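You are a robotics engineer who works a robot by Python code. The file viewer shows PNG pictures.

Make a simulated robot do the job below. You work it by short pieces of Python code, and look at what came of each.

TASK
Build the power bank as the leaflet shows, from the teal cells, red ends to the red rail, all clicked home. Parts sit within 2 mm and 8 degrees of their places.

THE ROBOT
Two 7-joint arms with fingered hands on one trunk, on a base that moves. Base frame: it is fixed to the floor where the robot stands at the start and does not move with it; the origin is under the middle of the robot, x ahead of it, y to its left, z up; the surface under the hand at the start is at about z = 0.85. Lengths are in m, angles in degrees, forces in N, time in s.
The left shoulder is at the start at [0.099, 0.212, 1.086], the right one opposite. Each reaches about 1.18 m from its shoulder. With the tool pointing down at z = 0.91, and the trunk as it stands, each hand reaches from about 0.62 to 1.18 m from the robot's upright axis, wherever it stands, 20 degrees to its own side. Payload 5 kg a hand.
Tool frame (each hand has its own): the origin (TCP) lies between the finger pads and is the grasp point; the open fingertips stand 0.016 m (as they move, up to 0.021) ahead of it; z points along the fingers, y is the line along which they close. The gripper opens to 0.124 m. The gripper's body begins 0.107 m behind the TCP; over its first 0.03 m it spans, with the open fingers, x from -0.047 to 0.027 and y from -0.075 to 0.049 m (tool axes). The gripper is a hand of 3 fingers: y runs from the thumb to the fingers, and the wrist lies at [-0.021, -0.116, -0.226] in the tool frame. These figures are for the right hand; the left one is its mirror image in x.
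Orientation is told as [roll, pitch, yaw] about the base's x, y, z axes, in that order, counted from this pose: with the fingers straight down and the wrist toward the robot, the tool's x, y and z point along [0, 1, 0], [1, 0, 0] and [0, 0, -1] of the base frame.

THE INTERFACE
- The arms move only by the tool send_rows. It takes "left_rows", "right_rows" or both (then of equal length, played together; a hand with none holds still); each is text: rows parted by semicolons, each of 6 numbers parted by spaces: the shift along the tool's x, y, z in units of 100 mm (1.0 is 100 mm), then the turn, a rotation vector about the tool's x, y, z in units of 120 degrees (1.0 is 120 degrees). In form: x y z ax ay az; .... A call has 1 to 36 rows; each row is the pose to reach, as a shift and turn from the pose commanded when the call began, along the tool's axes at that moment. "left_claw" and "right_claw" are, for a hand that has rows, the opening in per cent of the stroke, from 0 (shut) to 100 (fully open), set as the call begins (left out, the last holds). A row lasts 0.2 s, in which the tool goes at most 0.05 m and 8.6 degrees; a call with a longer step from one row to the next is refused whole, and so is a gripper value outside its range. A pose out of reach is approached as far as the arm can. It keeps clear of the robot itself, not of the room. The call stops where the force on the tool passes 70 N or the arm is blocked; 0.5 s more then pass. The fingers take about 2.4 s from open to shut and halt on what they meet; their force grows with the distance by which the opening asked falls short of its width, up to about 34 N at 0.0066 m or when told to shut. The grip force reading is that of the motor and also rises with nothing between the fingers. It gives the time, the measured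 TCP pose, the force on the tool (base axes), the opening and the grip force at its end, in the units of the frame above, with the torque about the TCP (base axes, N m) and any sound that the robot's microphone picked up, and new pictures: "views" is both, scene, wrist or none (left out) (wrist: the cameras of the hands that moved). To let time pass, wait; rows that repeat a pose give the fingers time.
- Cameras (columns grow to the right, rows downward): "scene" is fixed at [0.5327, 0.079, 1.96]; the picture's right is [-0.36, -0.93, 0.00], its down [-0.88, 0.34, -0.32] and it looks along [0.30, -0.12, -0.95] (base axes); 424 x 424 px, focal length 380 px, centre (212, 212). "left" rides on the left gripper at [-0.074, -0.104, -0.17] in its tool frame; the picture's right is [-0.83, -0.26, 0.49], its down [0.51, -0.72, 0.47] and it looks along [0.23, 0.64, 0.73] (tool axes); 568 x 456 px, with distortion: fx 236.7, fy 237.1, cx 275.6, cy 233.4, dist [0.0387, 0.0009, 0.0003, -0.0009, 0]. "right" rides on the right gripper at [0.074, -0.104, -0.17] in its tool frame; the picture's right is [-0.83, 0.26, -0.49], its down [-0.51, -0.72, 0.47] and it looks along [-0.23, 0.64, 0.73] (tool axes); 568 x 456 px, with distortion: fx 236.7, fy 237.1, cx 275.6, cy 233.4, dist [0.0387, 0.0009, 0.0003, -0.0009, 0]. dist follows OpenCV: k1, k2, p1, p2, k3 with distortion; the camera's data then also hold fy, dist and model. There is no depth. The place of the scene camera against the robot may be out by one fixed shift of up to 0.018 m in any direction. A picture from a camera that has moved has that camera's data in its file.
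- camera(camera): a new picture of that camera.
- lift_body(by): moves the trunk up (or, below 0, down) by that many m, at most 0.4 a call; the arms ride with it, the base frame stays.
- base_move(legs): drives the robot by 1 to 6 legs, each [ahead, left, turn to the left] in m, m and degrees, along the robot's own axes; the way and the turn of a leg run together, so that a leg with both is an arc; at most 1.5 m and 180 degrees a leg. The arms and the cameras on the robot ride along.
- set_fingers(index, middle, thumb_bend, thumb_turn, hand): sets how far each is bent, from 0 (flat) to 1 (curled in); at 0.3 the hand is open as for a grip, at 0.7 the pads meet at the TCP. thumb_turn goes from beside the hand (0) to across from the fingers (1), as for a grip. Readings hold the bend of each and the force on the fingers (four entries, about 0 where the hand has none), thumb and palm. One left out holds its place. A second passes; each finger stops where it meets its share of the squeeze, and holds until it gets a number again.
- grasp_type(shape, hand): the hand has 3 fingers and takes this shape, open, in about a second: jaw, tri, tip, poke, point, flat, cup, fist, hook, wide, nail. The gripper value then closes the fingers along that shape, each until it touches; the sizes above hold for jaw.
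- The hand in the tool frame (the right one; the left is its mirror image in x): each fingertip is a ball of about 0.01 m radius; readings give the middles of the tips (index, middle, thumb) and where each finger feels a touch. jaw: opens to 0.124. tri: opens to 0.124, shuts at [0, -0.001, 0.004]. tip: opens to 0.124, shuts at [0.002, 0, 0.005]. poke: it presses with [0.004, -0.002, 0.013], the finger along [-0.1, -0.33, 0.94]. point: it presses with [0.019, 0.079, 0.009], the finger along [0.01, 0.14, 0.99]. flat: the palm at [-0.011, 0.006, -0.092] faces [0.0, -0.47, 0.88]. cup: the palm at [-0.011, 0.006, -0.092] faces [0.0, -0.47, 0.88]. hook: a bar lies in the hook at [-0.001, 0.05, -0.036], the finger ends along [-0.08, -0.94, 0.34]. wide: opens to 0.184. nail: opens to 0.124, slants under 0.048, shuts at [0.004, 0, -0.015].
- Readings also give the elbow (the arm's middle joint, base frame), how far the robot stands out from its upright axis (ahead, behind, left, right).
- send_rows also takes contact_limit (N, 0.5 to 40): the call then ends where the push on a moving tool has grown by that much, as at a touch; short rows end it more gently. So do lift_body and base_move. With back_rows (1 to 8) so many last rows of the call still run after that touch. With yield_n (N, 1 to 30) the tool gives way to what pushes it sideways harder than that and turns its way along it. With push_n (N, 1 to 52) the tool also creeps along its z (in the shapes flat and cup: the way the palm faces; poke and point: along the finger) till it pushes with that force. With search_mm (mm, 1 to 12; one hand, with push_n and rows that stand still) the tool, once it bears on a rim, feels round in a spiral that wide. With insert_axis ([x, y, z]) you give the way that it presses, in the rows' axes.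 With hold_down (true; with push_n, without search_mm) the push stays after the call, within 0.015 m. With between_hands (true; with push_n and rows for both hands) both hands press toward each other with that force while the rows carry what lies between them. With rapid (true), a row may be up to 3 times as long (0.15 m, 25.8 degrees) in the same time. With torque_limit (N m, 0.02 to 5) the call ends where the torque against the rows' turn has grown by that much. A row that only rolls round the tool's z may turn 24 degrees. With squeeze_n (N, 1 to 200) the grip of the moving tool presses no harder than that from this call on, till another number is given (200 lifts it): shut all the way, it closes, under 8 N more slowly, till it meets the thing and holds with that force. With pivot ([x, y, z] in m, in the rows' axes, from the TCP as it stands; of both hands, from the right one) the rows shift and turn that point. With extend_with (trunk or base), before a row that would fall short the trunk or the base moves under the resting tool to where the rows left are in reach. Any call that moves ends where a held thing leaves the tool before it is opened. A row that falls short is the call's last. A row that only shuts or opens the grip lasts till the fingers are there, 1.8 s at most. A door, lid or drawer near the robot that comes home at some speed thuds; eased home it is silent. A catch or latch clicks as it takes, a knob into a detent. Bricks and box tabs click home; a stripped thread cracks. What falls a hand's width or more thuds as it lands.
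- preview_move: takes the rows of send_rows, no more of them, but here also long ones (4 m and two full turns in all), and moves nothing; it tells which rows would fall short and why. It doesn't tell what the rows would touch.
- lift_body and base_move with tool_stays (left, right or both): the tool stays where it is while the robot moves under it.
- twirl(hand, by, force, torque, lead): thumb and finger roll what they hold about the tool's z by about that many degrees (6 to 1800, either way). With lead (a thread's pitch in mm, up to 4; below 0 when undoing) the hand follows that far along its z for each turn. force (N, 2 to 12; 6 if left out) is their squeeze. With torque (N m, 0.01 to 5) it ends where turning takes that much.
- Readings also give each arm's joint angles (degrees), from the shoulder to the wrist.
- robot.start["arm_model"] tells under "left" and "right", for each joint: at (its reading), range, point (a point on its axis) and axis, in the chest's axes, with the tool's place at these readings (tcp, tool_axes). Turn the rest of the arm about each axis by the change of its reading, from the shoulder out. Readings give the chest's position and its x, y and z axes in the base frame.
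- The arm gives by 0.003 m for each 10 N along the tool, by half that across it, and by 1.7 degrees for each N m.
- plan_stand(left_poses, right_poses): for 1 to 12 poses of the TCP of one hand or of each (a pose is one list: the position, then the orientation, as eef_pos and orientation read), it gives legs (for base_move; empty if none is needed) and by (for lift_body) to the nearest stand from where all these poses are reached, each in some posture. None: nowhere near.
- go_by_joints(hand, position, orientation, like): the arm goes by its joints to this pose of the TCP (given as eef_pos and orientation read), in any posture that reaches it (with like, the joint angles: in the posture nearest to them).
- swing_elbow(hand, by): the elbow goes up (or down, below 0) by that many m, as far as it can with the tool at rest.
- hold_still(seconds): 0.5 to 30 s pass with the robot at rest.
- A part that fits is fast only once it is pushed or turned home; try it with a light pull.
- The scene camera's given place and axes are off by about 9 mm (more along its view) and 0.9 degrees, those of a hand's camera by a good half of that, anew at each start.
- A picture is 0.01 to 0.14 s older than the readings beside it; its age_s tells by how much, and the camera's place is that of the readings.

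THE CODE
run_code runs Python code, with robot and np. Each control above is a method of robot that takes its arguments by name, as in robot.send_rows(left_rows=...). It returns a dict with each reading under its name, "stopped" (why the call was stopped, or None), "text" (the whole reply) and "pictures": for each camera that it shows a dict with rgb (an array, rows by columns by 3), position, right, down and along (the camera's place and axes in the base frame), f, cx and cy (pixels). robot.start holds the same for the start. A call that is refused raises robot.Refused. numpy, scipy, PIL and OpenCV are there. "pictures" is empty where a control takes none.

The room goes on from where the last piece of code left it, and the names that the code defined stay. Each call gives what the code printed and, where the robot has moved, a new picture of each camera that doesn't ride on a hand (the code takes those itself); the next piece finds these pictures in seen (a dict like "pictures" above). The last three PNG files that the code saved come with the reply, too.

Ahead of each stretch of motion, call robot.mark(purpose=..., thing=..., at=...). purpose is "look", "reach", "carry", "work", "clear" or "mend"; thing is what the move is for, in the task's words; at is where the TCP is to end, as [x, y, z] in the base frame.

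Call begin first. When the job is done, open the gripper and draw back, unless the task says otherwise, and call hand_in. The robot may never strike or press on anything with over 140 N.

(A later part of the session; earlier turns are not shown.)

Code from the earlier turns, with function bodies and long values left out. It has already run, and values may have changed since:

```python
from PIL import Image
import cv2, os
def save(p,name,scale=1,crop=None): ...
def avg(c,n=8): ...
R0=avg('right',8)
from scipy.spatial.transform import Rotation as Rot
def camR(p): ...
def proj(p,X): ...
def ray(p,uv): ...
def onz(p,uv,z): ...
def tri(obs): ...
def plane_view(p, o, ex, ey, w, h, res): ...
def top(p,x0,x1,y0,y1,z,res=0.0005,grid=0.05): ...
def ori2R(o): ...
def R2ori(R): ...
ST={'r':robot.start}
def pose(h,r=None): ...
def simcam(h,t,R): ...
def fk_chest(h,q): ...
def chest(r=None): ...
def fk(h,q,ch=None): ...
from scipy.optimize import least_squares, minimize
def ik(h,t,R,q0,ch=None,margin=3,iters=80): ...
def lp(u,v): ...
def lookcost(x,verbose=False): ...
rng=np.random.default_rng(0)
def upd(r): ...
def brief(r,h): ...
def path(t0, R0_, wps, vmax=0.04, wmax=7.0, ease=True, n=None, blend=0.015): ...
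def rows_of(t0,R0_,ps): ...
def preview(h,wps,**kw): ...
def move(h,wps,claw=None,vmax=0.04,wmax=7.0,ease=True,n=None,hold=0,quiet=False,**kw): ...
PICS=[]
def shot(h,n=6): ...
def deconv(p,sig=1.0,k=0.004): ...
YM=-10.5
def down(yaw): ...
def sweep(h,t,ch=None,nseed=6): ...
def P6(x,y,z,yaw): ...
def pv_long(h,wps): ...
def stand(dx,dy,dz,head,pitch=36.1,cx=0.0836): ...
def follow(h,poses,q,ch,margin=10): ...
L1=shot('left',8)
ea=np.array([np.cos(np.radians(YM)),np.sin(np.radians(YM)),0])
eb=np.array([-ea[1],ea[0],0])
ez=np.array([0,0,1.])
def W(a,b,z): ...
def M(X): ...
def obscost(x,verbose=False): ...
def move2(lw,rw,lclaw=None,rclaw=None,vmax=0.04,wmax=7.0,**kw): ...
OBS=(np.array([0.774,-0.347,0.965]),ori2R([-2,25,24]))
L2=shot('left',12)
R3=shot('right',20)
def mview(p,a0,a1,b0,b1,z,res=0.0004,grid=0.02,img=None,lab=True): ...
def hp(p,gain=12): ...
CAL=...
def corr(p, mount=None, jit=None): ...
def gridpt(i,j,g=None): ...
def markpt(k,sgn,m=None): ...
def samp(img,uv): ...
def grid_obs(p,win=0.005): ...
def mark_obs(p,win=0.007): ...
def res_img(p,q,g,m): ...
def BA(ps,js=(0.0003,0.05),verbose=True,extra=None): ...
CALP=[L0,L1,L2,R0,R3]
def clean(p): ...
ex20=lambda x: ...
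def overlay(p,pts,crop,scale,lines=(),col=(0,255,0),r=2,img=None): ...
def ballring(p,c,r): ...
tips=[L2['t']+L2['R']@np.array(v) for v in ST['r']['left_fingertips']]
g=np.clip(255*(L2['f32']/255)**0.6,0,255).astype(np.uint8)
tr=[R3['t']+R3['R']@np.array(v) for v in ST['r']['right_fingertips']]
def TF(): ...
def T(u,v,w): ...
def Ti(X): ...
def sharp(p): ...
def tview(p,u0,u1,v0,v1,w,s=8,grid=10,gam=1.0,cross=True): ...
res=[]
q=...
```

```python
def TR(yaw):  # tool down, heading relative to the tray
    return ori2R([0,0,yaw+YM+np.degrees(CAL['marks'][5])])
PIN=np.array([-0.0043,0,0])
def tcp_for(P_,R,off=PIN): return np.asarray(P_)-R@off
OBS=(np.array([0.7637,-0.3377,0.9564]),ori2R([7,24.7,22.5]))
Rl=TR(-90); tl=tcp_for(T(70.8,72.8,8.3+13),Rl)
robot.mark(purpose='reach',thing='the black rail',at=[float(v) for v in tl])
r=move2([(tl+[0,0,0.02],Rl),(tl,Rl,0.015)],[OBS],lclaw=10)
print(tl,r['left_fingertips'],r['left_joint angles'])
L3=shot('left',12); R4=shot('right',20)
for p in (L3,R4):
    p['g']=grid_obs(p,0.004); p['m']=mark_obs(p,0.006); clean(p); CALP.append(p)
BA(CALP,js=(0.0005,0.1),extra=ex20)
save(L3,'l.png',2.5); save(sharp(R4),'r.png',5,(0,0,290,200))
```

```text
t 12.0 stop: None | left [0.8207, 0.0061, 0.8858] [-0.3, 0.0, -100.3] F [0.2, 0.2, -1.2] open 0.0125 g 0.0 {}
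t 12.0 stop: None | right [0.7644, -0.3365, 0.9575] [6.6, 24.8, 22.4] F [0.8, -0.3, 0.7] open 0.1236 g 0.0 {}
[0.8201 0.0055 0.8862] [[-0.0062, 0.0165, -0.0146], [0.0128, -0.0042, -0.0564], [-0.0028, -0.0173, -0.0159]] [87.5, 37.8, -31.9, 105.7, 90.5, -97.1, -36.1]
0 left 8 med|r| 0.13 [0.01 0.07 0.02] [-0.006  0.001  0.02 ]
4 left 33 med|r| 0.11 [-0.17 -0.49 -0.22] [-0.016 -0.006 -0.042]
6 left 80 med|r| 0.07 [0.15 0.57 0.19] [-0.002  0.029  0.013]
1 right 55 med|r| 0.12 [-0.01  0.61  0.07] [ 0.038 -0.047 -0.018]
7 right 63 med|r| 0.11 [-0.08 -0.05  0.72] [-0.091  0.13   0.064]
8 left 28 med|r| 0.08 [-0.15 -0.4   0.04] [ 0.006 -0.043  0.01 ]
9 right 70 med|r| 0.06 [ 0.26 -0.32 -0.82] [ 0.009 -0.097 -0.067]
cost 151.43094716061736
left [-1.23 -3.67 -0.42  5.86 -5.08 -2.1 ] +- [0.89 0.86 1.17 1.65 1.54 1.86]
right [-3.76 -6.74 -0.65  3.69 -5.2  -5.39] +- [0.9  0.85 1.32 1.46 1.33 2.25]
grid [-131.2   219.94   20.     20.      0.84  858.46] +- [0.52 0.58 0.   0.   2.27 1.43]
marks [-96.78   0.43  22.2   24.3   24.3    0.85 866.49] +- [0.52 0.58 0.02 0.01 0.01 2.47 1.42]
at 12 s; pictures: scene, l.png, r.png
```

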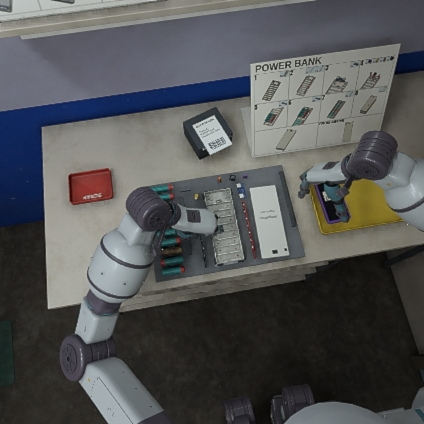

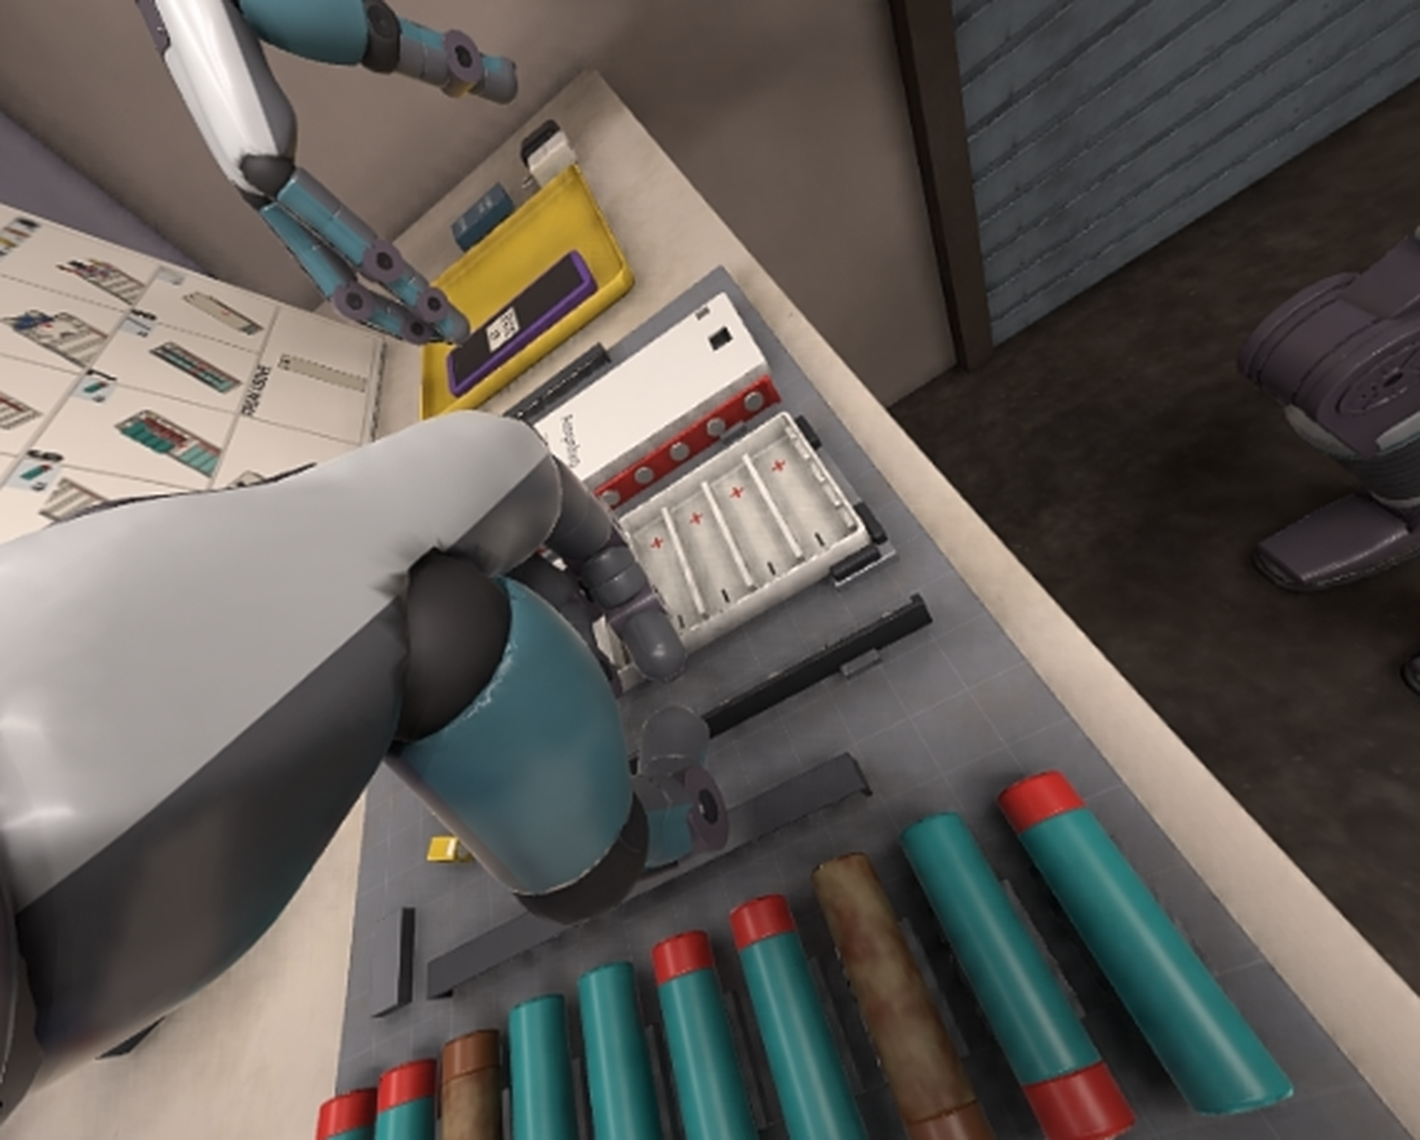

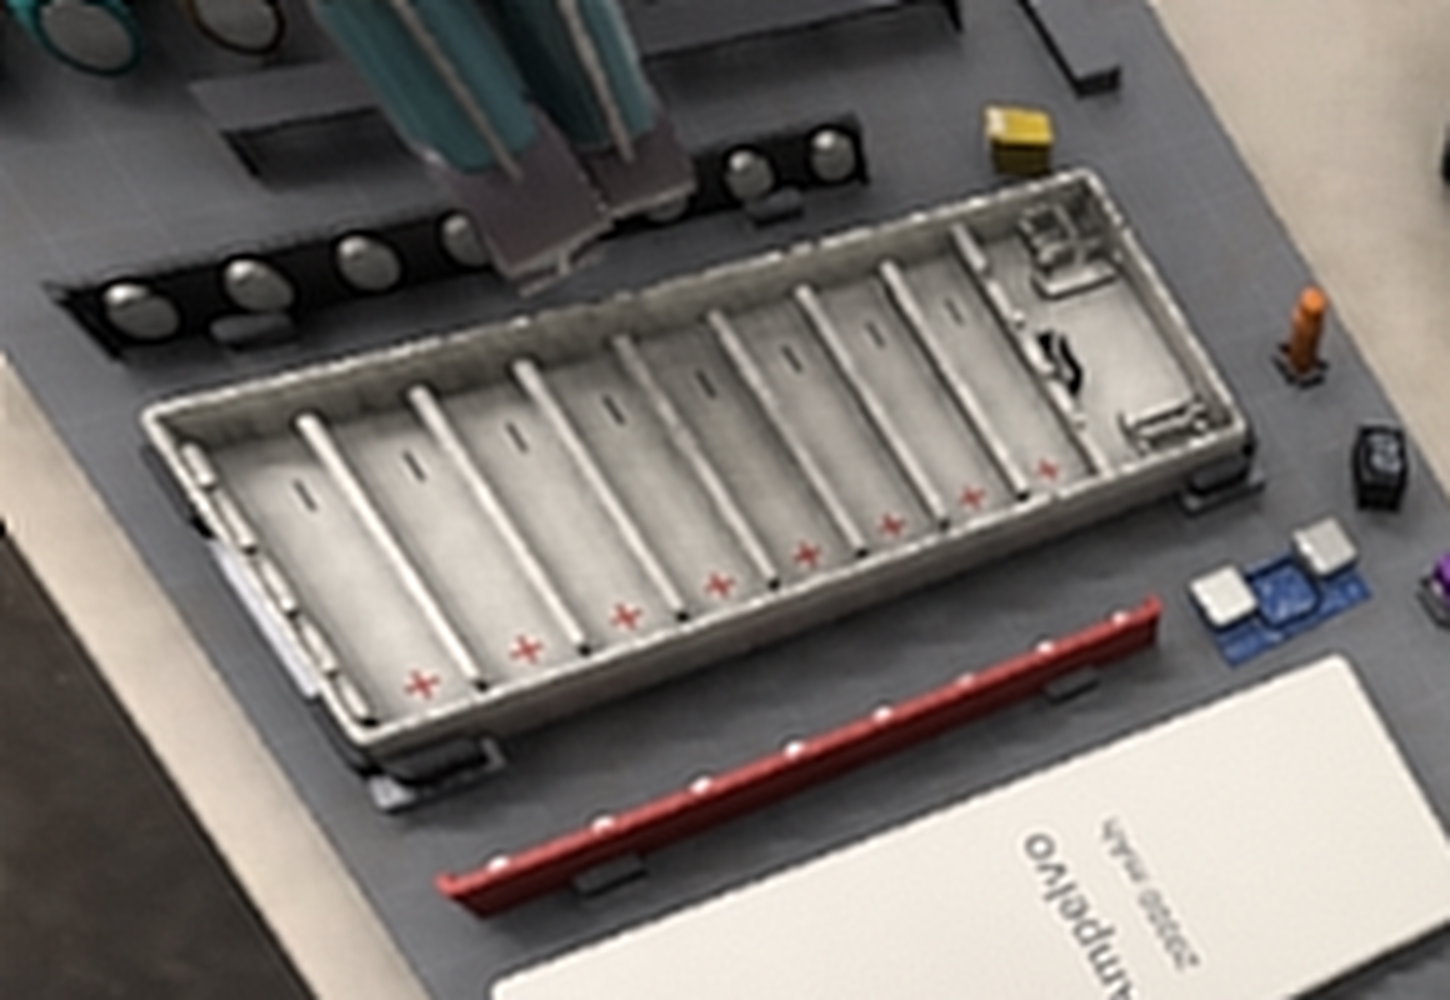

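```python
for i in range(3):
    r=robot.camera(camera='left'); print(r.keys() if i==0 else '', r['pictures']['left']['position'],r['pictures']['left']['along'])
for p in CALP:
    h=p['hand']
    A=np.mean([camR(k)@k['R'] for k in PICS if k['hand']==h],0); u,s,vt=np.linalg.svd(A); A=u@vt
    c=np.mean([k['R'].T@(k['position']-k['t']) for k in PICS if k['hand']==h],0)
    Rc=camR(p).T@A; tc=p['position']-Rc@c
    print(p['id'],h,'read-cam',np.round((p['t']-tc)*1000,2),np.round(np.degrees(Rot.from_matrix(p['R']@Rc.T).as_rotvec()),2),' fit-cam',np.round(p['jit'][:3]*1000,2),np.round(np.degrees(p['jit'][3:]),2), np.round(tc,4),np.round(R2ori(Rc),2))
```

```text
dict_keys(['stopped', 'text', 'taken', 'pictures']) [0.7669 0.1207 1.0548] [ 0.1101 -0.6707 -0.7335]
 [0.7669 0.1207 1.0548] [ 0.1101 -0.6707 -0.7335]
 [0.7669 0.1207 1.0548] [ 0.1101 -0.6707 -0.7335]
0 left read-cam [ 0.56 -1.3  -0.22] [0.11 0.02 0.03]  fit-cam [0.01 0.07 0.02] [-0.01  0.    0.02] [0.7536 0.4028 1.1006] [-0.11 -0.02  0.07]
4 left read-cam [ 0.64 -0.01 -1.  ] [-0.07 -0.09  0.02]  fit-cam [-0.17 -0.49 -0.22] [-0.02 -0.01 -0.04] [0.9311 0.2517 1.1006] [  0.05  -0.   -10.22]
6 left read-cam [0.52 1.64 0.22] [ 0.06  0.06 -0.02]  fit-cam [0.15 0.57 0.19] [-0.    0.03  0.01] [0.8748 0.0422 0.9621] [ -0.    -0.08 -45.38]
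1 right read-cam [-0.13  0.04 -0.29] [ 0.16 -0.13  0.01]  fit-cam [-0.01  0.61  0.07] [ 0.04 -0.05 -0.02] [ 0.7334 -0.2613  1.1072] [-0.06  0.13 -0.01]
7 right read-cam [-0.55 -0.5   2.38] [0.04 0.   0.05]  fit-cam [-0.08 -0.05  0.72] [-0.09  0.13  0.06] [ 0.7727 -0.3448  0.9623] [-2.14 25.01 24.03]
8 left read-cam [-0.25  0.43  0.99] [ 0.01  0.06 -0.03]  fit-cam [-0.15 -0.4   0.04] [ 0.01 -0.04  0.01] [0.8209 0.0057 0.8848] [  -0.24    0.01 -100.27]
9 right read-cam [-0.47  0.76  0.44] [-0.   -0.08  0.11]  fit-cam [ 0.26 -0.32 -0.82] [ 0.01 -0.1  -0.07] [ 0.7649 -0.3373  0.9571] [ 6.64 24.88 22.3 ]
at 12 s; pictures: none, as the robot has not moved
```

```python
MX=np.diag([-1.,1,1])
def believed():
    cs=[];As=[]
    for k in PICS:
        if 'raw' not in k: k['raw']=dict(position=k['position'].copy(),Rc=camR(k),t=k['t'].copy(),R=k['R'].copy())
        w=k['raw']; c=w['R'].T@(w['position']-w['t']); A=w['Rc']@w['R']
        if k['hand']=='right': c=MX@c; A=MX@A@MX
        cs.append(c); As.append(A)
    u,s,vt=np.linalg.svd(np.mean(As,0)); return np.mean(cs,0),u@vt
cb,Ab=believed(); print(cb,Ab)
cb=(cb+np.array([-0.074,-0.104,-0.170]))/2
CAMT={'left':(cb,Ab),'right':(MX@cb,MX@Ab@MX)}
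def fuse(p):
    if 'raw' not in p: p['raw']=dict(position=p['position'].copy(),Rc=camR(p),t=p['t'].copy(),R=p['R'].copy())
    w=p['raw']; c,A=CAMT[p['hand']]; Rc=w['Rc'].T@A; tc=w['position']-Rc@c
    R=Rot.from_matrix([Rc,w['R']]).mean().as_matrix(); t=(tc+w['t'])/2
    s=simcam(p['hand'],t,R); p.update(t=t,R=R,position=s['position'],right=s['right'],down=s['down'],along=s['along']); return p
for p in PICS: fuse(p)
BA(CALP,js=(0.0005,0.07),extra=ex20)
def true_pose(p):
    j=p.get('jit',np.zeros(6)); return p['t']+j[:3],Rot.from_rotvec(j[3:]).as_matrix()@p['R']
print(Ti(true_pose(L3)[0]),R2ori(true_pose(L3)[1]))
save(np.vstack([np.hstack([tview(p,-25,25,50,95,8.3,s=10,gam=0.6) for p in (L2,L3,R4)]),np.hstack([tview(p,120,170,50,95,8.3,s=10,gam=0.6) for p in (L2,L1,R4)])]),'l.png')
```

```text
[-0.0736 -0.104  -0.17  ] [[-0.8303 -0.2619  0.492 ]
 [ 0.507  -0.7216  0.4715]
 [ 0.2315  0.6409  0.7319]]
0 left 8 med|r| 0.11 [0.04 0.22 0.05] [-0.009 -0.014  0.004]
4 left 33 med|r| 0.09 [-0.27 -0.26 -0.14] [-0.005  0.004 -0.045]
6 left 80 med|r| 0.07 [0.1  0.01 0.32] [-0.024  0.011  0.028]
1 right 55 med|r| 0.12 [-0.04  0.73  0.22] [ 0.021 -0.028  0.014]
7 right 63 med|r| 0.11 [-0.04  0.08  0.17] [-0.087  0.093  0.065]
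8 left 28 med|r| 0.08 [-0.04 -0.15 -0.17] [ 0.027 -0.043  0.014]
9 right 70 med|r| 0.06 [ 0.25 -0.63 -0.44] [ 0.028 -0.072 -0.091]
cost 152.29464283793016
left [-1.67 -4.15 -1.09  6.4  -4.95 -1.5 ] +- [0.86 0.82 1.14 1.4  1.34 1.65]
right [-2.82 -7.75 -1.12  3.89 -5.24 -4.78] +- [0.85 0.82 1.28 1.22 1.09 2.01]
grid [-130.88  220.63   20.     20.      2.05  859.8 ] +- [0.5  0.56 0.   0.   2.08 1.4 ]
marks [-96.46   1.12  22.2   24.3   24.3    2.13 867.84] +- [0.51 0.56 0.02 0.01 0.01 2.28 1.39]
[73.412  71.5518 17.0757] [  -0.2374    0.0596 -100.2896]
at 12 s; pictures: l.png
```

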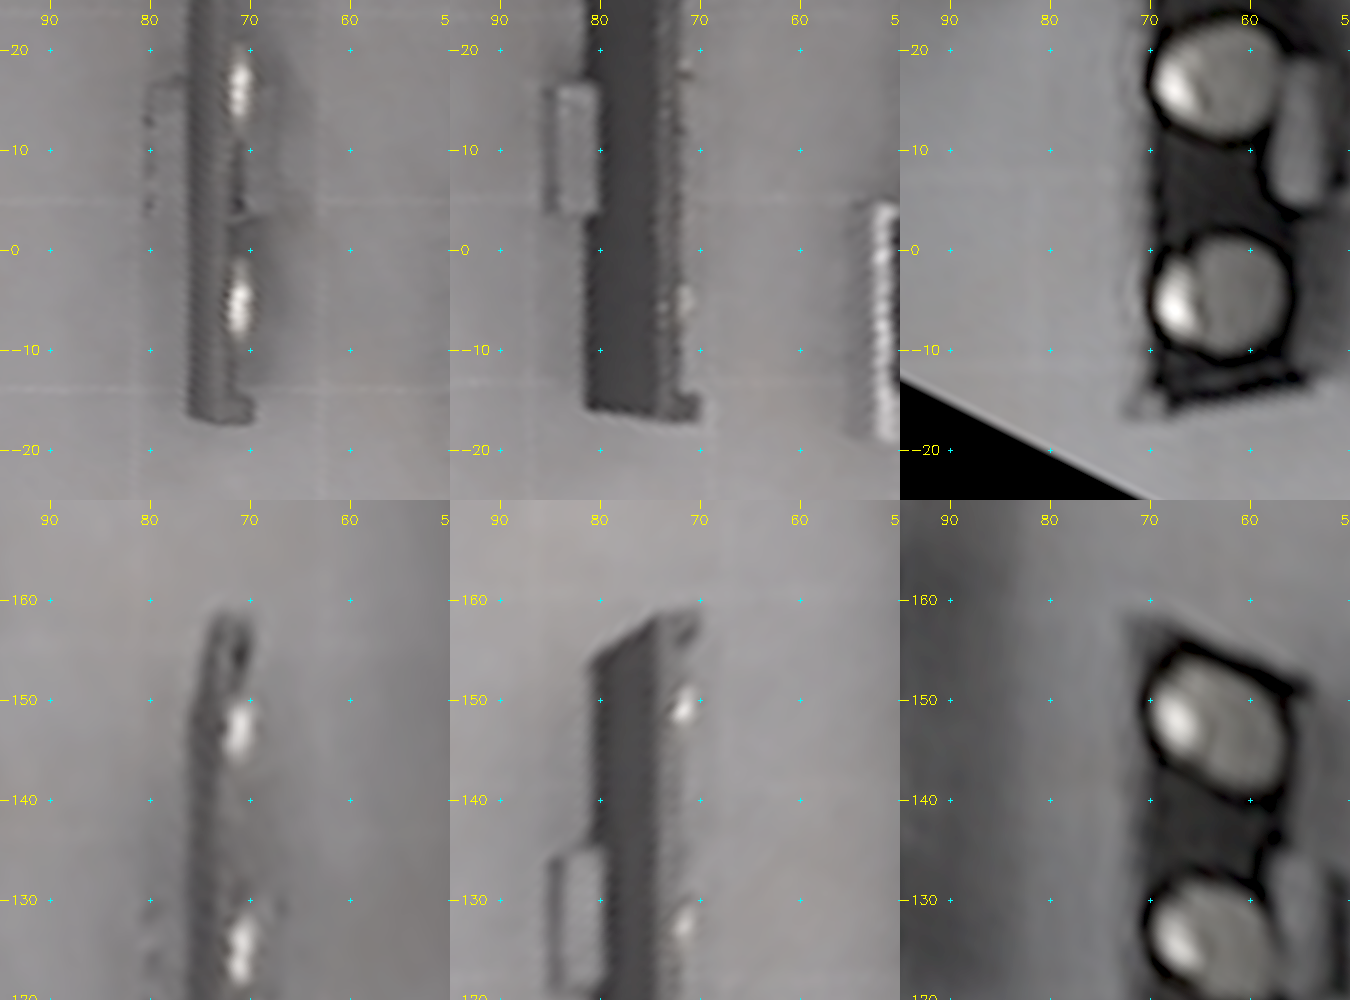

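```python
CMD={'left':true_pose(L3),'right':true_pose(R4)}
CHAIN=[]
def send(h,ps,claw=None,quiet=False,**kw):
    t0,R0_=CMD[h]; assert len(ps)<=36,len(ps)
    a={h+'_rows':rows_of(t0,R0_,ps)}
    if claw is not None: a[h+'_claw']=claw
    r=upd(robot.send_rows(**a,**kw))
    if r['stopped'] or 'push_n' in kw or 'yield_n' in kw: CMD[h]=pose(h)
    else: CMD[h]=(ps[-1][0].copy(),ps[-1][1].copy())
    if not quiet:
        print('t',r['time_s'],'stop:',r['stopped'],'|',h,'T',np.round(Ti(r[h+'_eef_pos']),1),'z',r[h+'_eef_pos'][2],r[h+'_orientation'],'F',r[h+'_ft_force'],'open',r[h+'_opening'],'g',r[h+'_gripper_force'],r[h+'_finger forces'])
        known=('time_s','left_','right_','trunk','robot x','stands','chest','left joints','right joints')
        for l in r['text'].split('\n'):
            if not l.startswith(known) or 'touch' in l or 'mean' in l: print('   >',l)
    return r
def go(h,wps,claw=None,vmax=0.04,wmax=7.0,ease=True,n=None,hold=0,**kw):
    t0,R0_=CMD[h]; ps=path(t0,R0_,wps,vmax,wmax,ease,n); ps+=[ps[-1]]*hold
    return send(h,ps,claw,**kw)
def look(h,n=None,cal=True,add=True):
    p=fuse(shot(h,n or (10 if h=='left' else 16))); p['cmd']=CMD[h]; p['tips']=ST['r'][h+'_fingertips']
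    if cal: locate(p)
    if add: CALP.append(p)
    return p
def locate(p,js=(0.0007,0.12),verbose=True):
    sc=np.r_[[js[0]]*3,[np.radians(js[1])]*3]
    for win in (0.005,0.004):
        p['g']=grid_obs(p,win); p['m']=mark_obs(p,win+0.001); clean(p)
        def fun(j):
            r=res_img(p,corr(p,None,j),CAL['grid'],CAL['marks']); return np.r_[j/sc,np.sign(r)*np.sqrt(8*np.log1p(r*r/8))]
        o=least_squares(fun,p.get('jit',np.zeros(6)),x_scale=1e-3); p['jit']=o.x
    r=res_img(p,corr(p),CAL['grid'],CAL['marks'])*0.2; sd=np.sqrt(np.diag(np.linalg.inv(o.jac.T@o.jac)))
    t,R=true_pose(p)
    if verbose:
        print('pic',p['id'],p['hand'],len(p['g']),len(p['m']),'med %.2f'%(np.median(np.abs(r)) if len(r) else 0),'jit',np.round(o.x[:3]*1000,2),np.round(np.degrees(o.x[3:]),2),'sd',np.round(sd[:3]*1000,2),'| T',np.round(Ti(t),2),np.round(R2ori(R),2),
          ('| true-cmd %s %s'%(np.round(Ti(t)-Ti(p['cmd'][0]),2),np.round(np.degrees(Rot.from_matrix(R@p['cmd'][1].T).as_rotvec()),2)) if 'cmd' in p else ''))
Rl=TR(-90)
robot.mark(purpose='reach',thing='the black rail',at=[float(v) for v in T(75.4,72.1,0)])
r=go('left',[(T(75.4,72.1,12),Rl,0.004),(T(75.4,72.1,-2),Rl,0.004),(T(75.4,72.1,-19),Rl,0.001)],ease=False,contact_limit=2)
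L4=look('left'); R5=shot('right',16)
save(L4,'l.png',6,(200,200,400,350)); save(deconv(R5,0.9,0.006),'r.png',7,(20,0,200,100))
```

```text
t 13.7 stop: stopped in row 6 (left hand): the force on the tool changed by as much as was asked; the commanded pose now lies on the row's line, as far along as the tool got | left T [75.2 70.4  3. ] z 0.8708 [0.1, -0.1, -100.6] F [-0.2, -0.6, 1.1] open 0.0126 g 0.1 [0.8, 0.1, 0.1, 0.0, 0.1, 0.0]
   > left_touch: [[-0.0054, 0.0313, -0.0084], -, -]
   > stopped in row 6 (left hand): the force on the tool changed by as much as was asked; the commanded pose now lies on the row's line, as far along as the tool got
pic 10 left 27 4 med 0.12 jit [ 0.81 -0.09  1.04] [-0.13 -0.03  0.03] sd [0.07 0.1  0.19] | T [76.01 70.77  3.5 ] [   0.15   -0.18 -100.51] | true-cmd [0.79 0.35 0.54] [-0.08 -0.03  0.1 ]
at 14 s; pictures: scene, l.png, r.png
```

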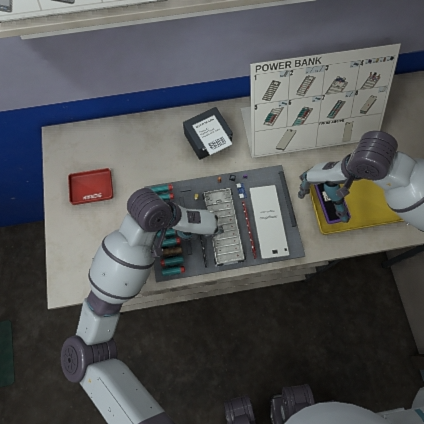

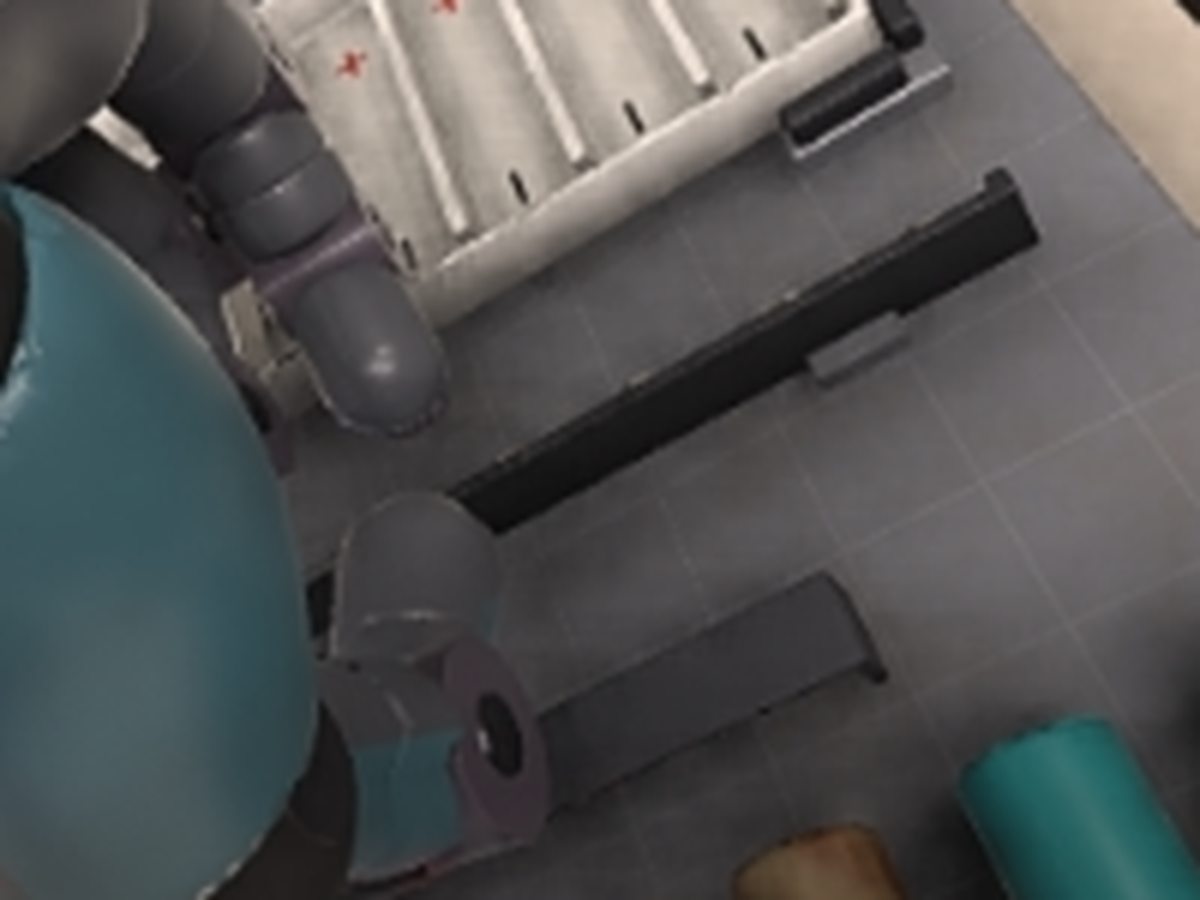

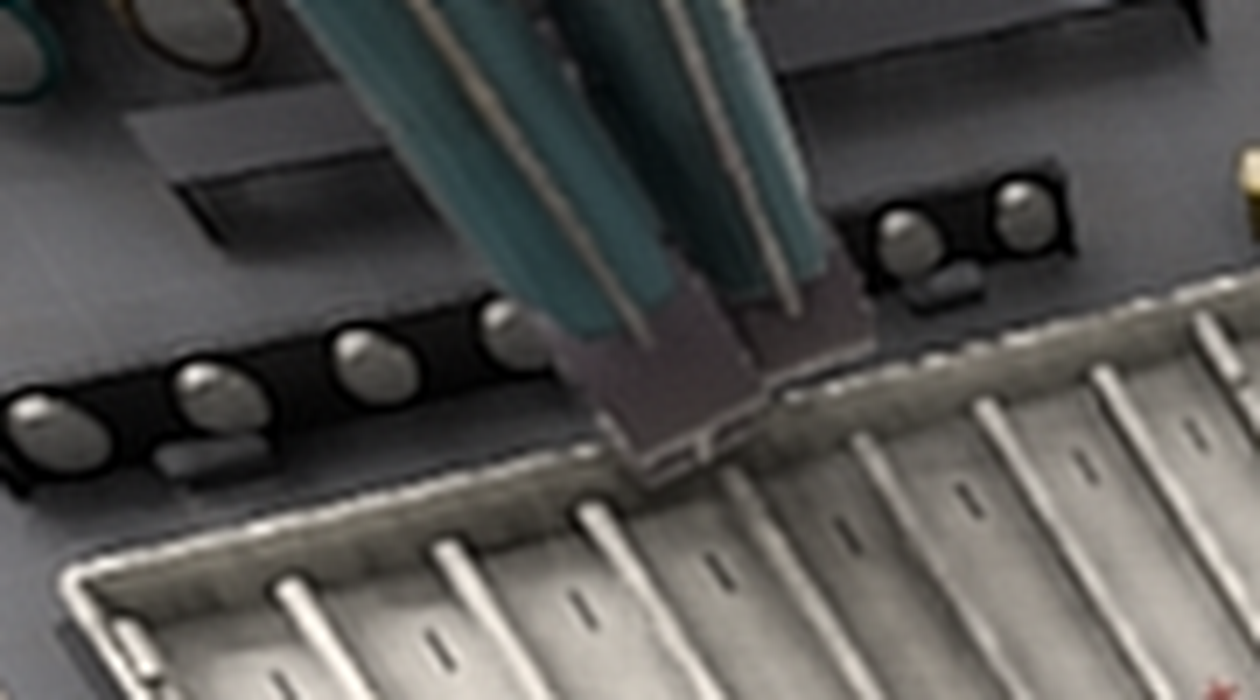

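```python
print(ST['r']['text'])
q=corr(L4); t,R=true_pose(L4); tips=[t+R@np.array(v) for v in L4['tips']]
g=np.clip(255*(L4['f32']/255)**0.6,0,255).astype(np.uint8)
save(overlay(q,tips,(225,205,325,345),8,[ballring(q,tips[0],.01),ballring(q,tips[2],.01)],img=g),'l.png')
t,R=true_pose(R4); tr=[t+R@np.array(v) for v in ST['r']['right_fingertips']]
save(overlay(q,tr,(50,0,220,160),7,[ballring(q,k,.01) for k in tr],img=g),'l2.png')
save(tview(L2,-22,60,-90,-50,7.3,s=14),'l3.png')
```

```text
time_s: 13.7
left_eef_pos: [0.822, 0.0042, 0.8708]
left_orientation: [0.1, -0.1, -100.6]
left_ft_force: [-0.2, -0.6, 1.1]
left_torque: [0.0, 0.02, -0.01]
left_opening: 0.0126
left_gripper_force: 0.1
left_shape: nail
left_bend: [0.73, 0.93, 0.5, 1.0]
left_finger forces: [0.8, 0.1, 0.1, 0.0, 0.1, 0.0]
left_fingertips: [[-0.0062, 0.0165, -0.0146], [0.0128, -0.0042, -0.0564], [-0.0028, -0.0173, -0.0159]]
left_touch: [[-0.0054, 0.0313, -0.0084], -, -]
left_joint angles: [86.4, 37.7, -32.2, 105.4, 89.7, -96.2, -37.5]
left_elbow: [0.6184, 0.3974, 0.8622]
right_eef_pos: [0.7641, -0.3367, 0.9575]
right_orientation: [6.6, 24.8, 22.4]
right_ft_force: [-1.1, -0.2, -0.1]
right_torque: [0.0, -0.01, 0.01]
right_opening: 0.1236
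right_gripper_force: 0.1
right_shape: jaw
right_bend: [0.3, 0.3, 0.3, 0.97]
right_finger forces: [0.0, 0.1, 0.1, 0.0, 0.0, 0.0]
right_fingertips: [[0.0091, 0.0708, 0.0035], [-0.0163, 0.072, 0.0048], [0.0004, -0.0727, 0.0011]]
right_joint angles: [115.7, 49.8, -61.3, 104.0, -90.8, 98.3, -156.6]
right_elbow: [0.4407, -0.6348, 1.0449]
left joints allow a turn about the tool's z of: [150.0, -190.0]
trunk travel left (down, up): [-0.276, 0.287]
robot x, y, heading: [0.1159, -0.0119, -10.5]
stands out: [0.801, 0.297, 0.585, 0.65]
chest position: [0.1996, -0.0251, 1.0982]
chest axes: [[0.7951, -0.1438, -0.5892], [0.178, 0.984, 0.0], [0.5798, -0.1049, 0.808]]
stopped in row 6 (left hand): the force on the tool changed by as much as was asked; the commanded pose now lies on the row's line, as far along as the tool got
at 14 s; pictures: l.png, l2.png, l3.png
```

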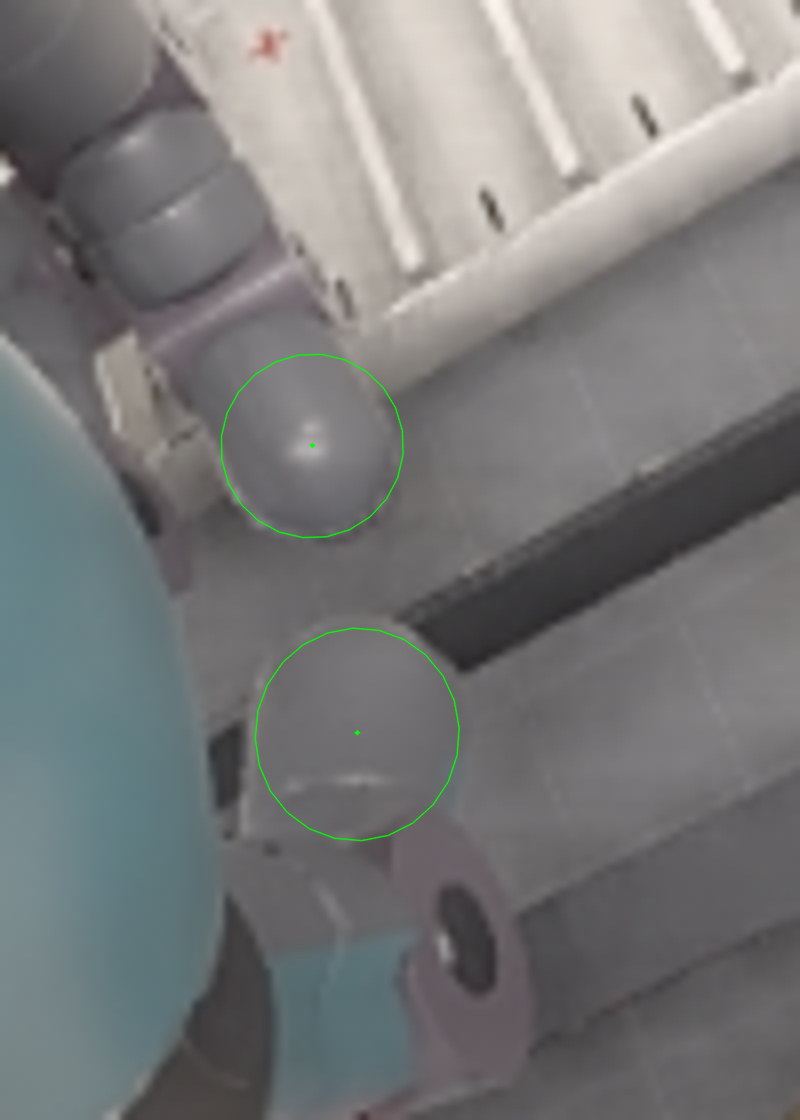

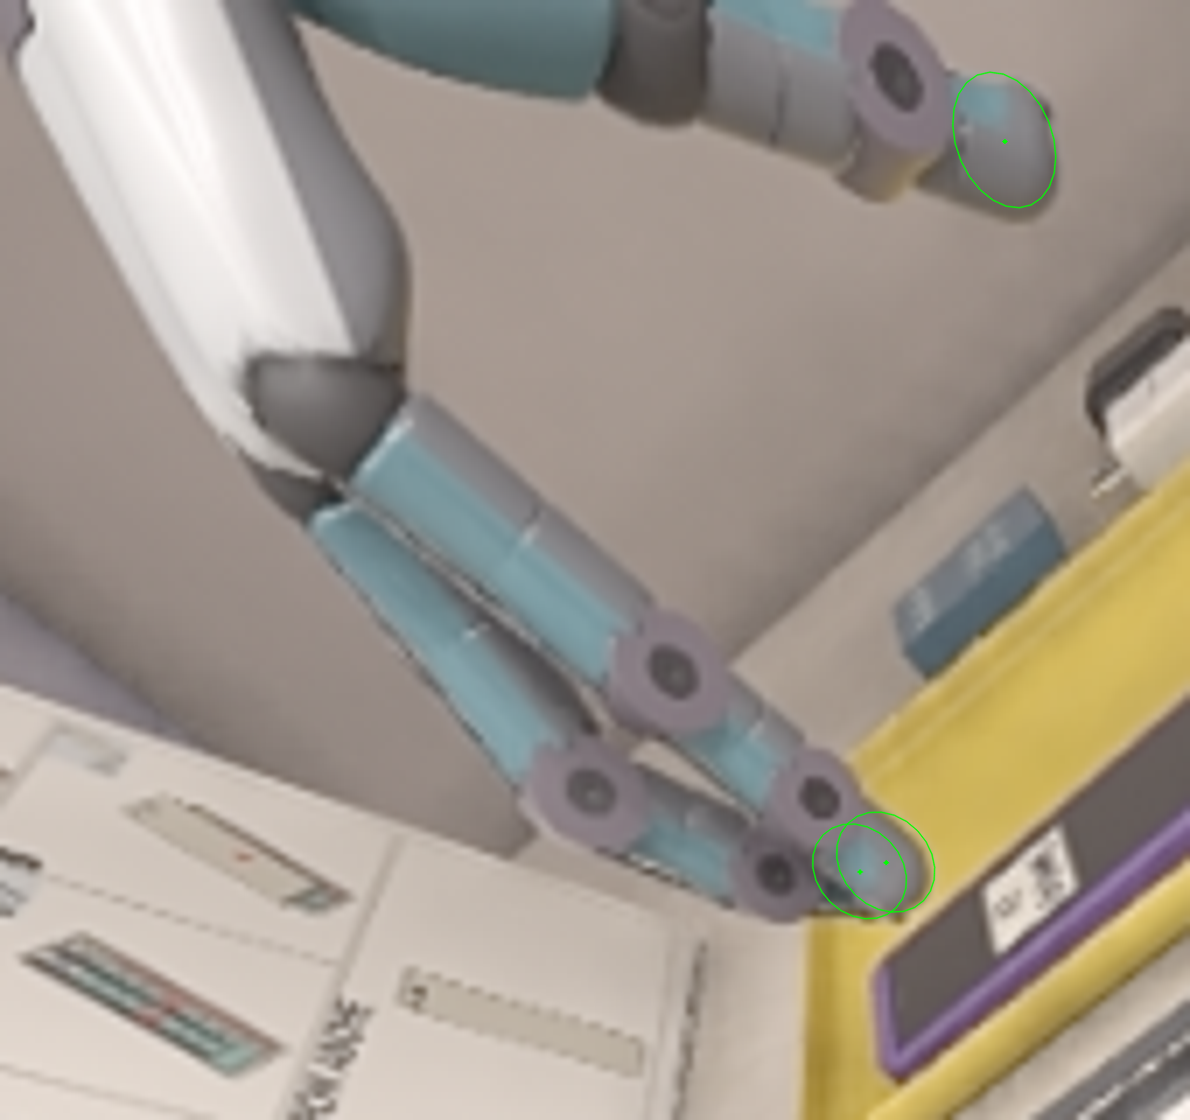

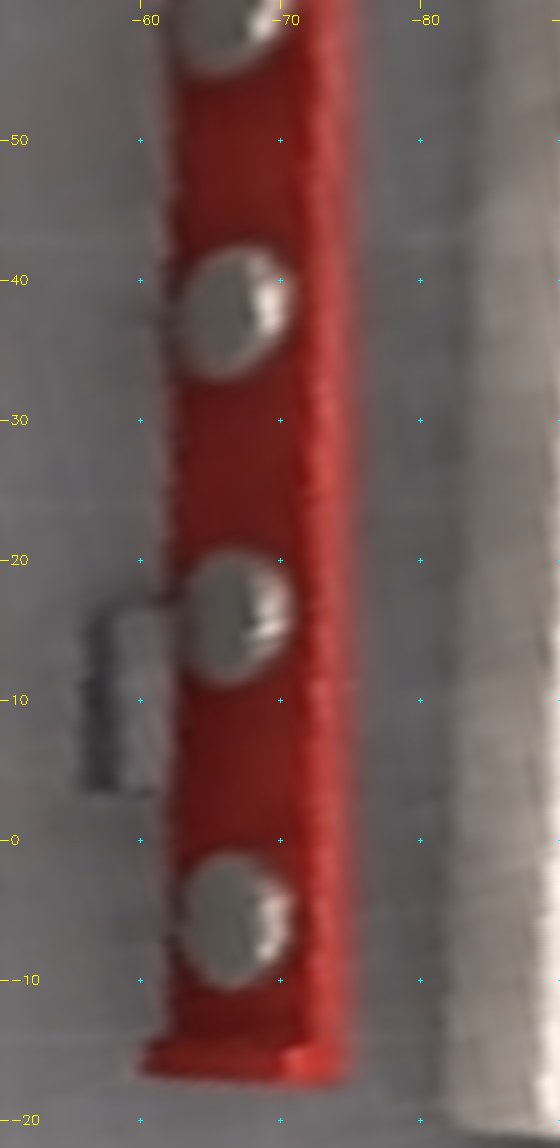

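```python
CMD['left']=(T(75.4,72.1,3.2),Rl)
robot.mark(purpose='mend',thing='the black rail',at=[float(v) for v in T(78.1,72.0,40)])
r=go('left',[(T(75.4,72.1,14),Rl),(T(78.1,72.0,40),Rl)],vmax=0.015)
r=upd(robot.grasp_type(shape='jaw',hand='left'))
robot.mark(purpose='reach',thing='the black rail',at=[float(v) for v in T(78.1,72.0,9)])
r=go('left',[(T(78.1,72.0,36),Rl)],n=10,claw=7,ease=False)
print(r['left_fingertips'],r['left_bend'])
L5=look('left'); R5=shot('right',16)
q=corr(L5); t,R=true_pose(L5); tips=[t+R@np.array(v) for v in L5['tips']]
g=np.clip(255*(L5['f32']/255)**0.6,0,255).astype(np.uint8)
save(overlay(q,tips,(215,185,345,345),7,[ballring(q,k,.01) for k in tips],img=g),'l.png')
save(overlay(corr(R4),tips,(20,0,200,100),7,[ballring(corr(R4),k,.01) for k in tips],img=deconv(R5,0.9,0.006)['rgb']),'r.png')
```

```text
t 14.9 stop: None | left T [77.9 71.5 39.1] z 0.9069 [0.1, -0.1, -100.6] F [0.1, 0.3, 0.1] open 0.0131 g 0.0 [0.0, 0.1, 0.0, 0.0, 0.1, 0.1]
t 20.0 stop: None | left T [78.  71.1 36.7] z 0.9045 [0.1, -0.1, -100.6] F [0.2, -0.2, 0.0] open 0.0084 g 0.0 [0.0, 0.1, 0.0, 0.0, 0.0, 0.0]
[[-0.0084, 0.0138, 0.0047], [0.016, 0.0136, 0.0057], [0.0, -0.0154, 0.0039]] [0.67, 0.67, 0.67, 1.0]
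pic 12 left 47 4 med 0.08 jit [-0.49  0.38  0.22] [-0.07 -0.04  0.06] sd [0.08 0.07 0.16] | T [77.7  71.27 35.84] [   0.15   -0.09 -100.54] | true-cmd [-0.4  -0.73 -0.16] [-0.12 -0.13 -0.16]
at 20 s; pictures: scene, l.png, r.png
```

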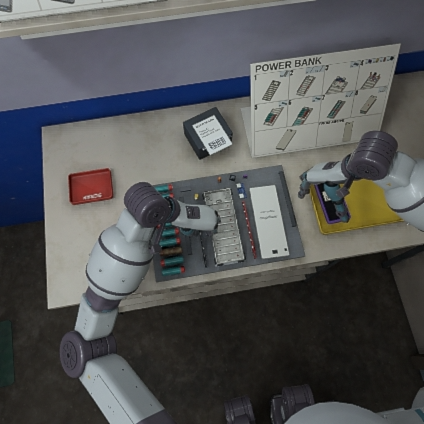

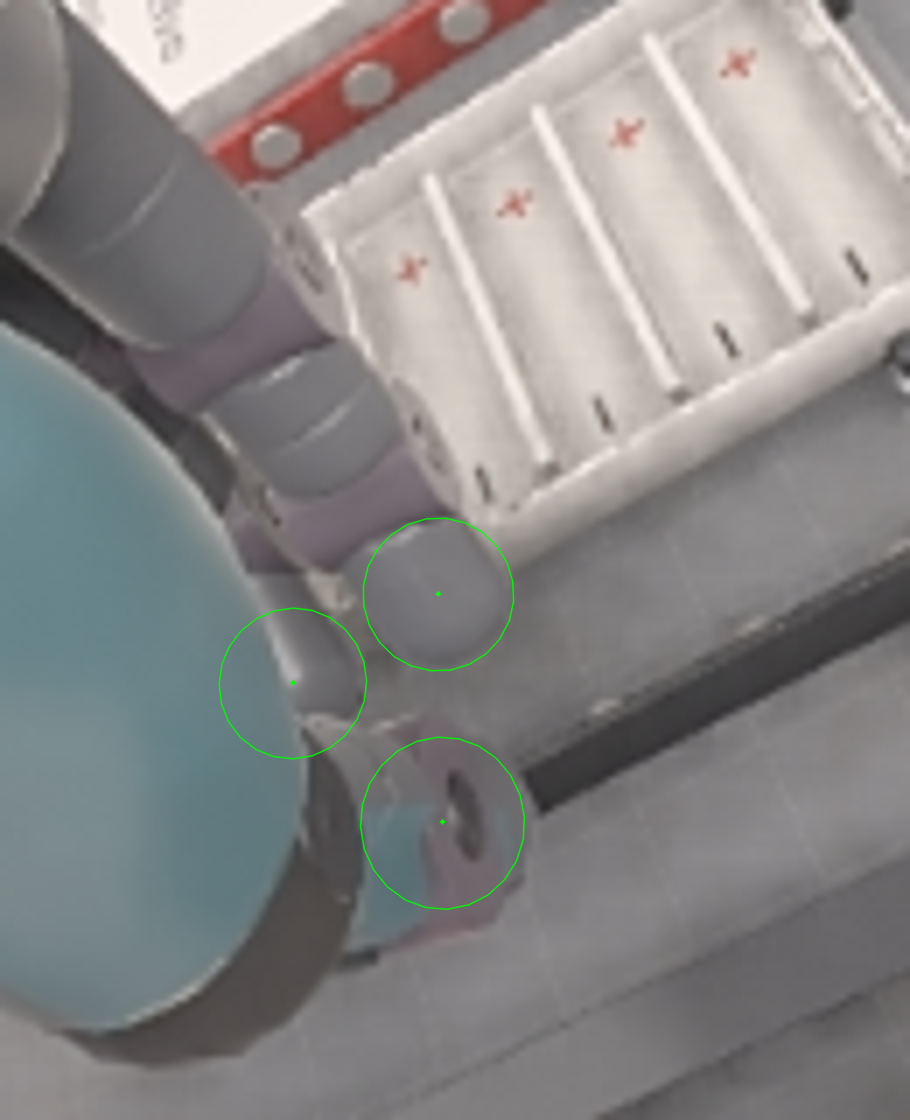

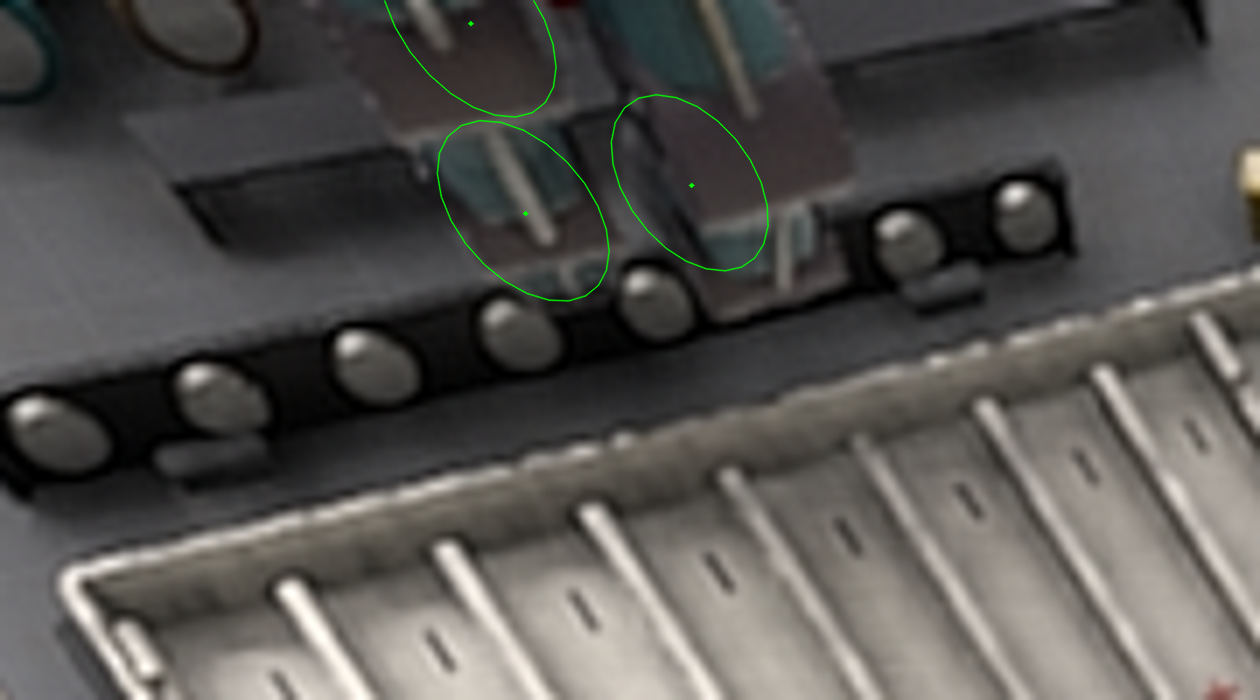

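```python
def unz(X,Y,crop,s): return np.array([crop[0]+(X+.5)/s-.5,crop[1]+(Y+.5)/s-.5])
def on_toolx(p,uv,x):
    q=corr(p); t,R=true_pose(p); c=R.T@(q['position']-t); d=R.T@ray(q,uv); return 1000*(c+d*(x/1000-c[0])/d[0])
for nm,(X,Y),xs in (('iDIP',(428,440),(-19,-17,-15)),('iPIP',(305,255),(-19,-15,-11)),('mDIP',(268,500),(4,6,8)),('tIP',(465,815),(-13,-11,-9))):
    print(nm,[np.round(on_toolx(L5,unz(X,Y,(215,185),7),x),1) for x in xs])
save(np.vstack([np.hstack([tview(p,10,60,85,130,2,s=10,gam=0.6) for p in (L2,L3,R4)]),np.hstack([tview(p,-30,20,-125,-80,2,s=10,gam=1.5) for p in (L2,L3,R4)])]),'l.png')
```

```text
iDIP [array([-19. ,  25.6,  -9.6]), array([-17. ,  30.2,  -3.7]), array([-15. ,  34.7,   2.2])]
iPIP [array([-19. ,  44.3, -31.3]), array([-15. ,  54.8, -21.1]), array([-11. ,  65.2, -10.9])]
mDIP [array([  4. ,  28.7, -12.2]), array([ 6. , 32. , -8.1]), array([ 8. , 35.3, -4. ])]
tIP [array([-13. , -27.8, -20.6]), array([-11. , -25.4, -15.6]), array([ -9. , -23.1, -10.7])]
at 20 s; pictures: l.png
```

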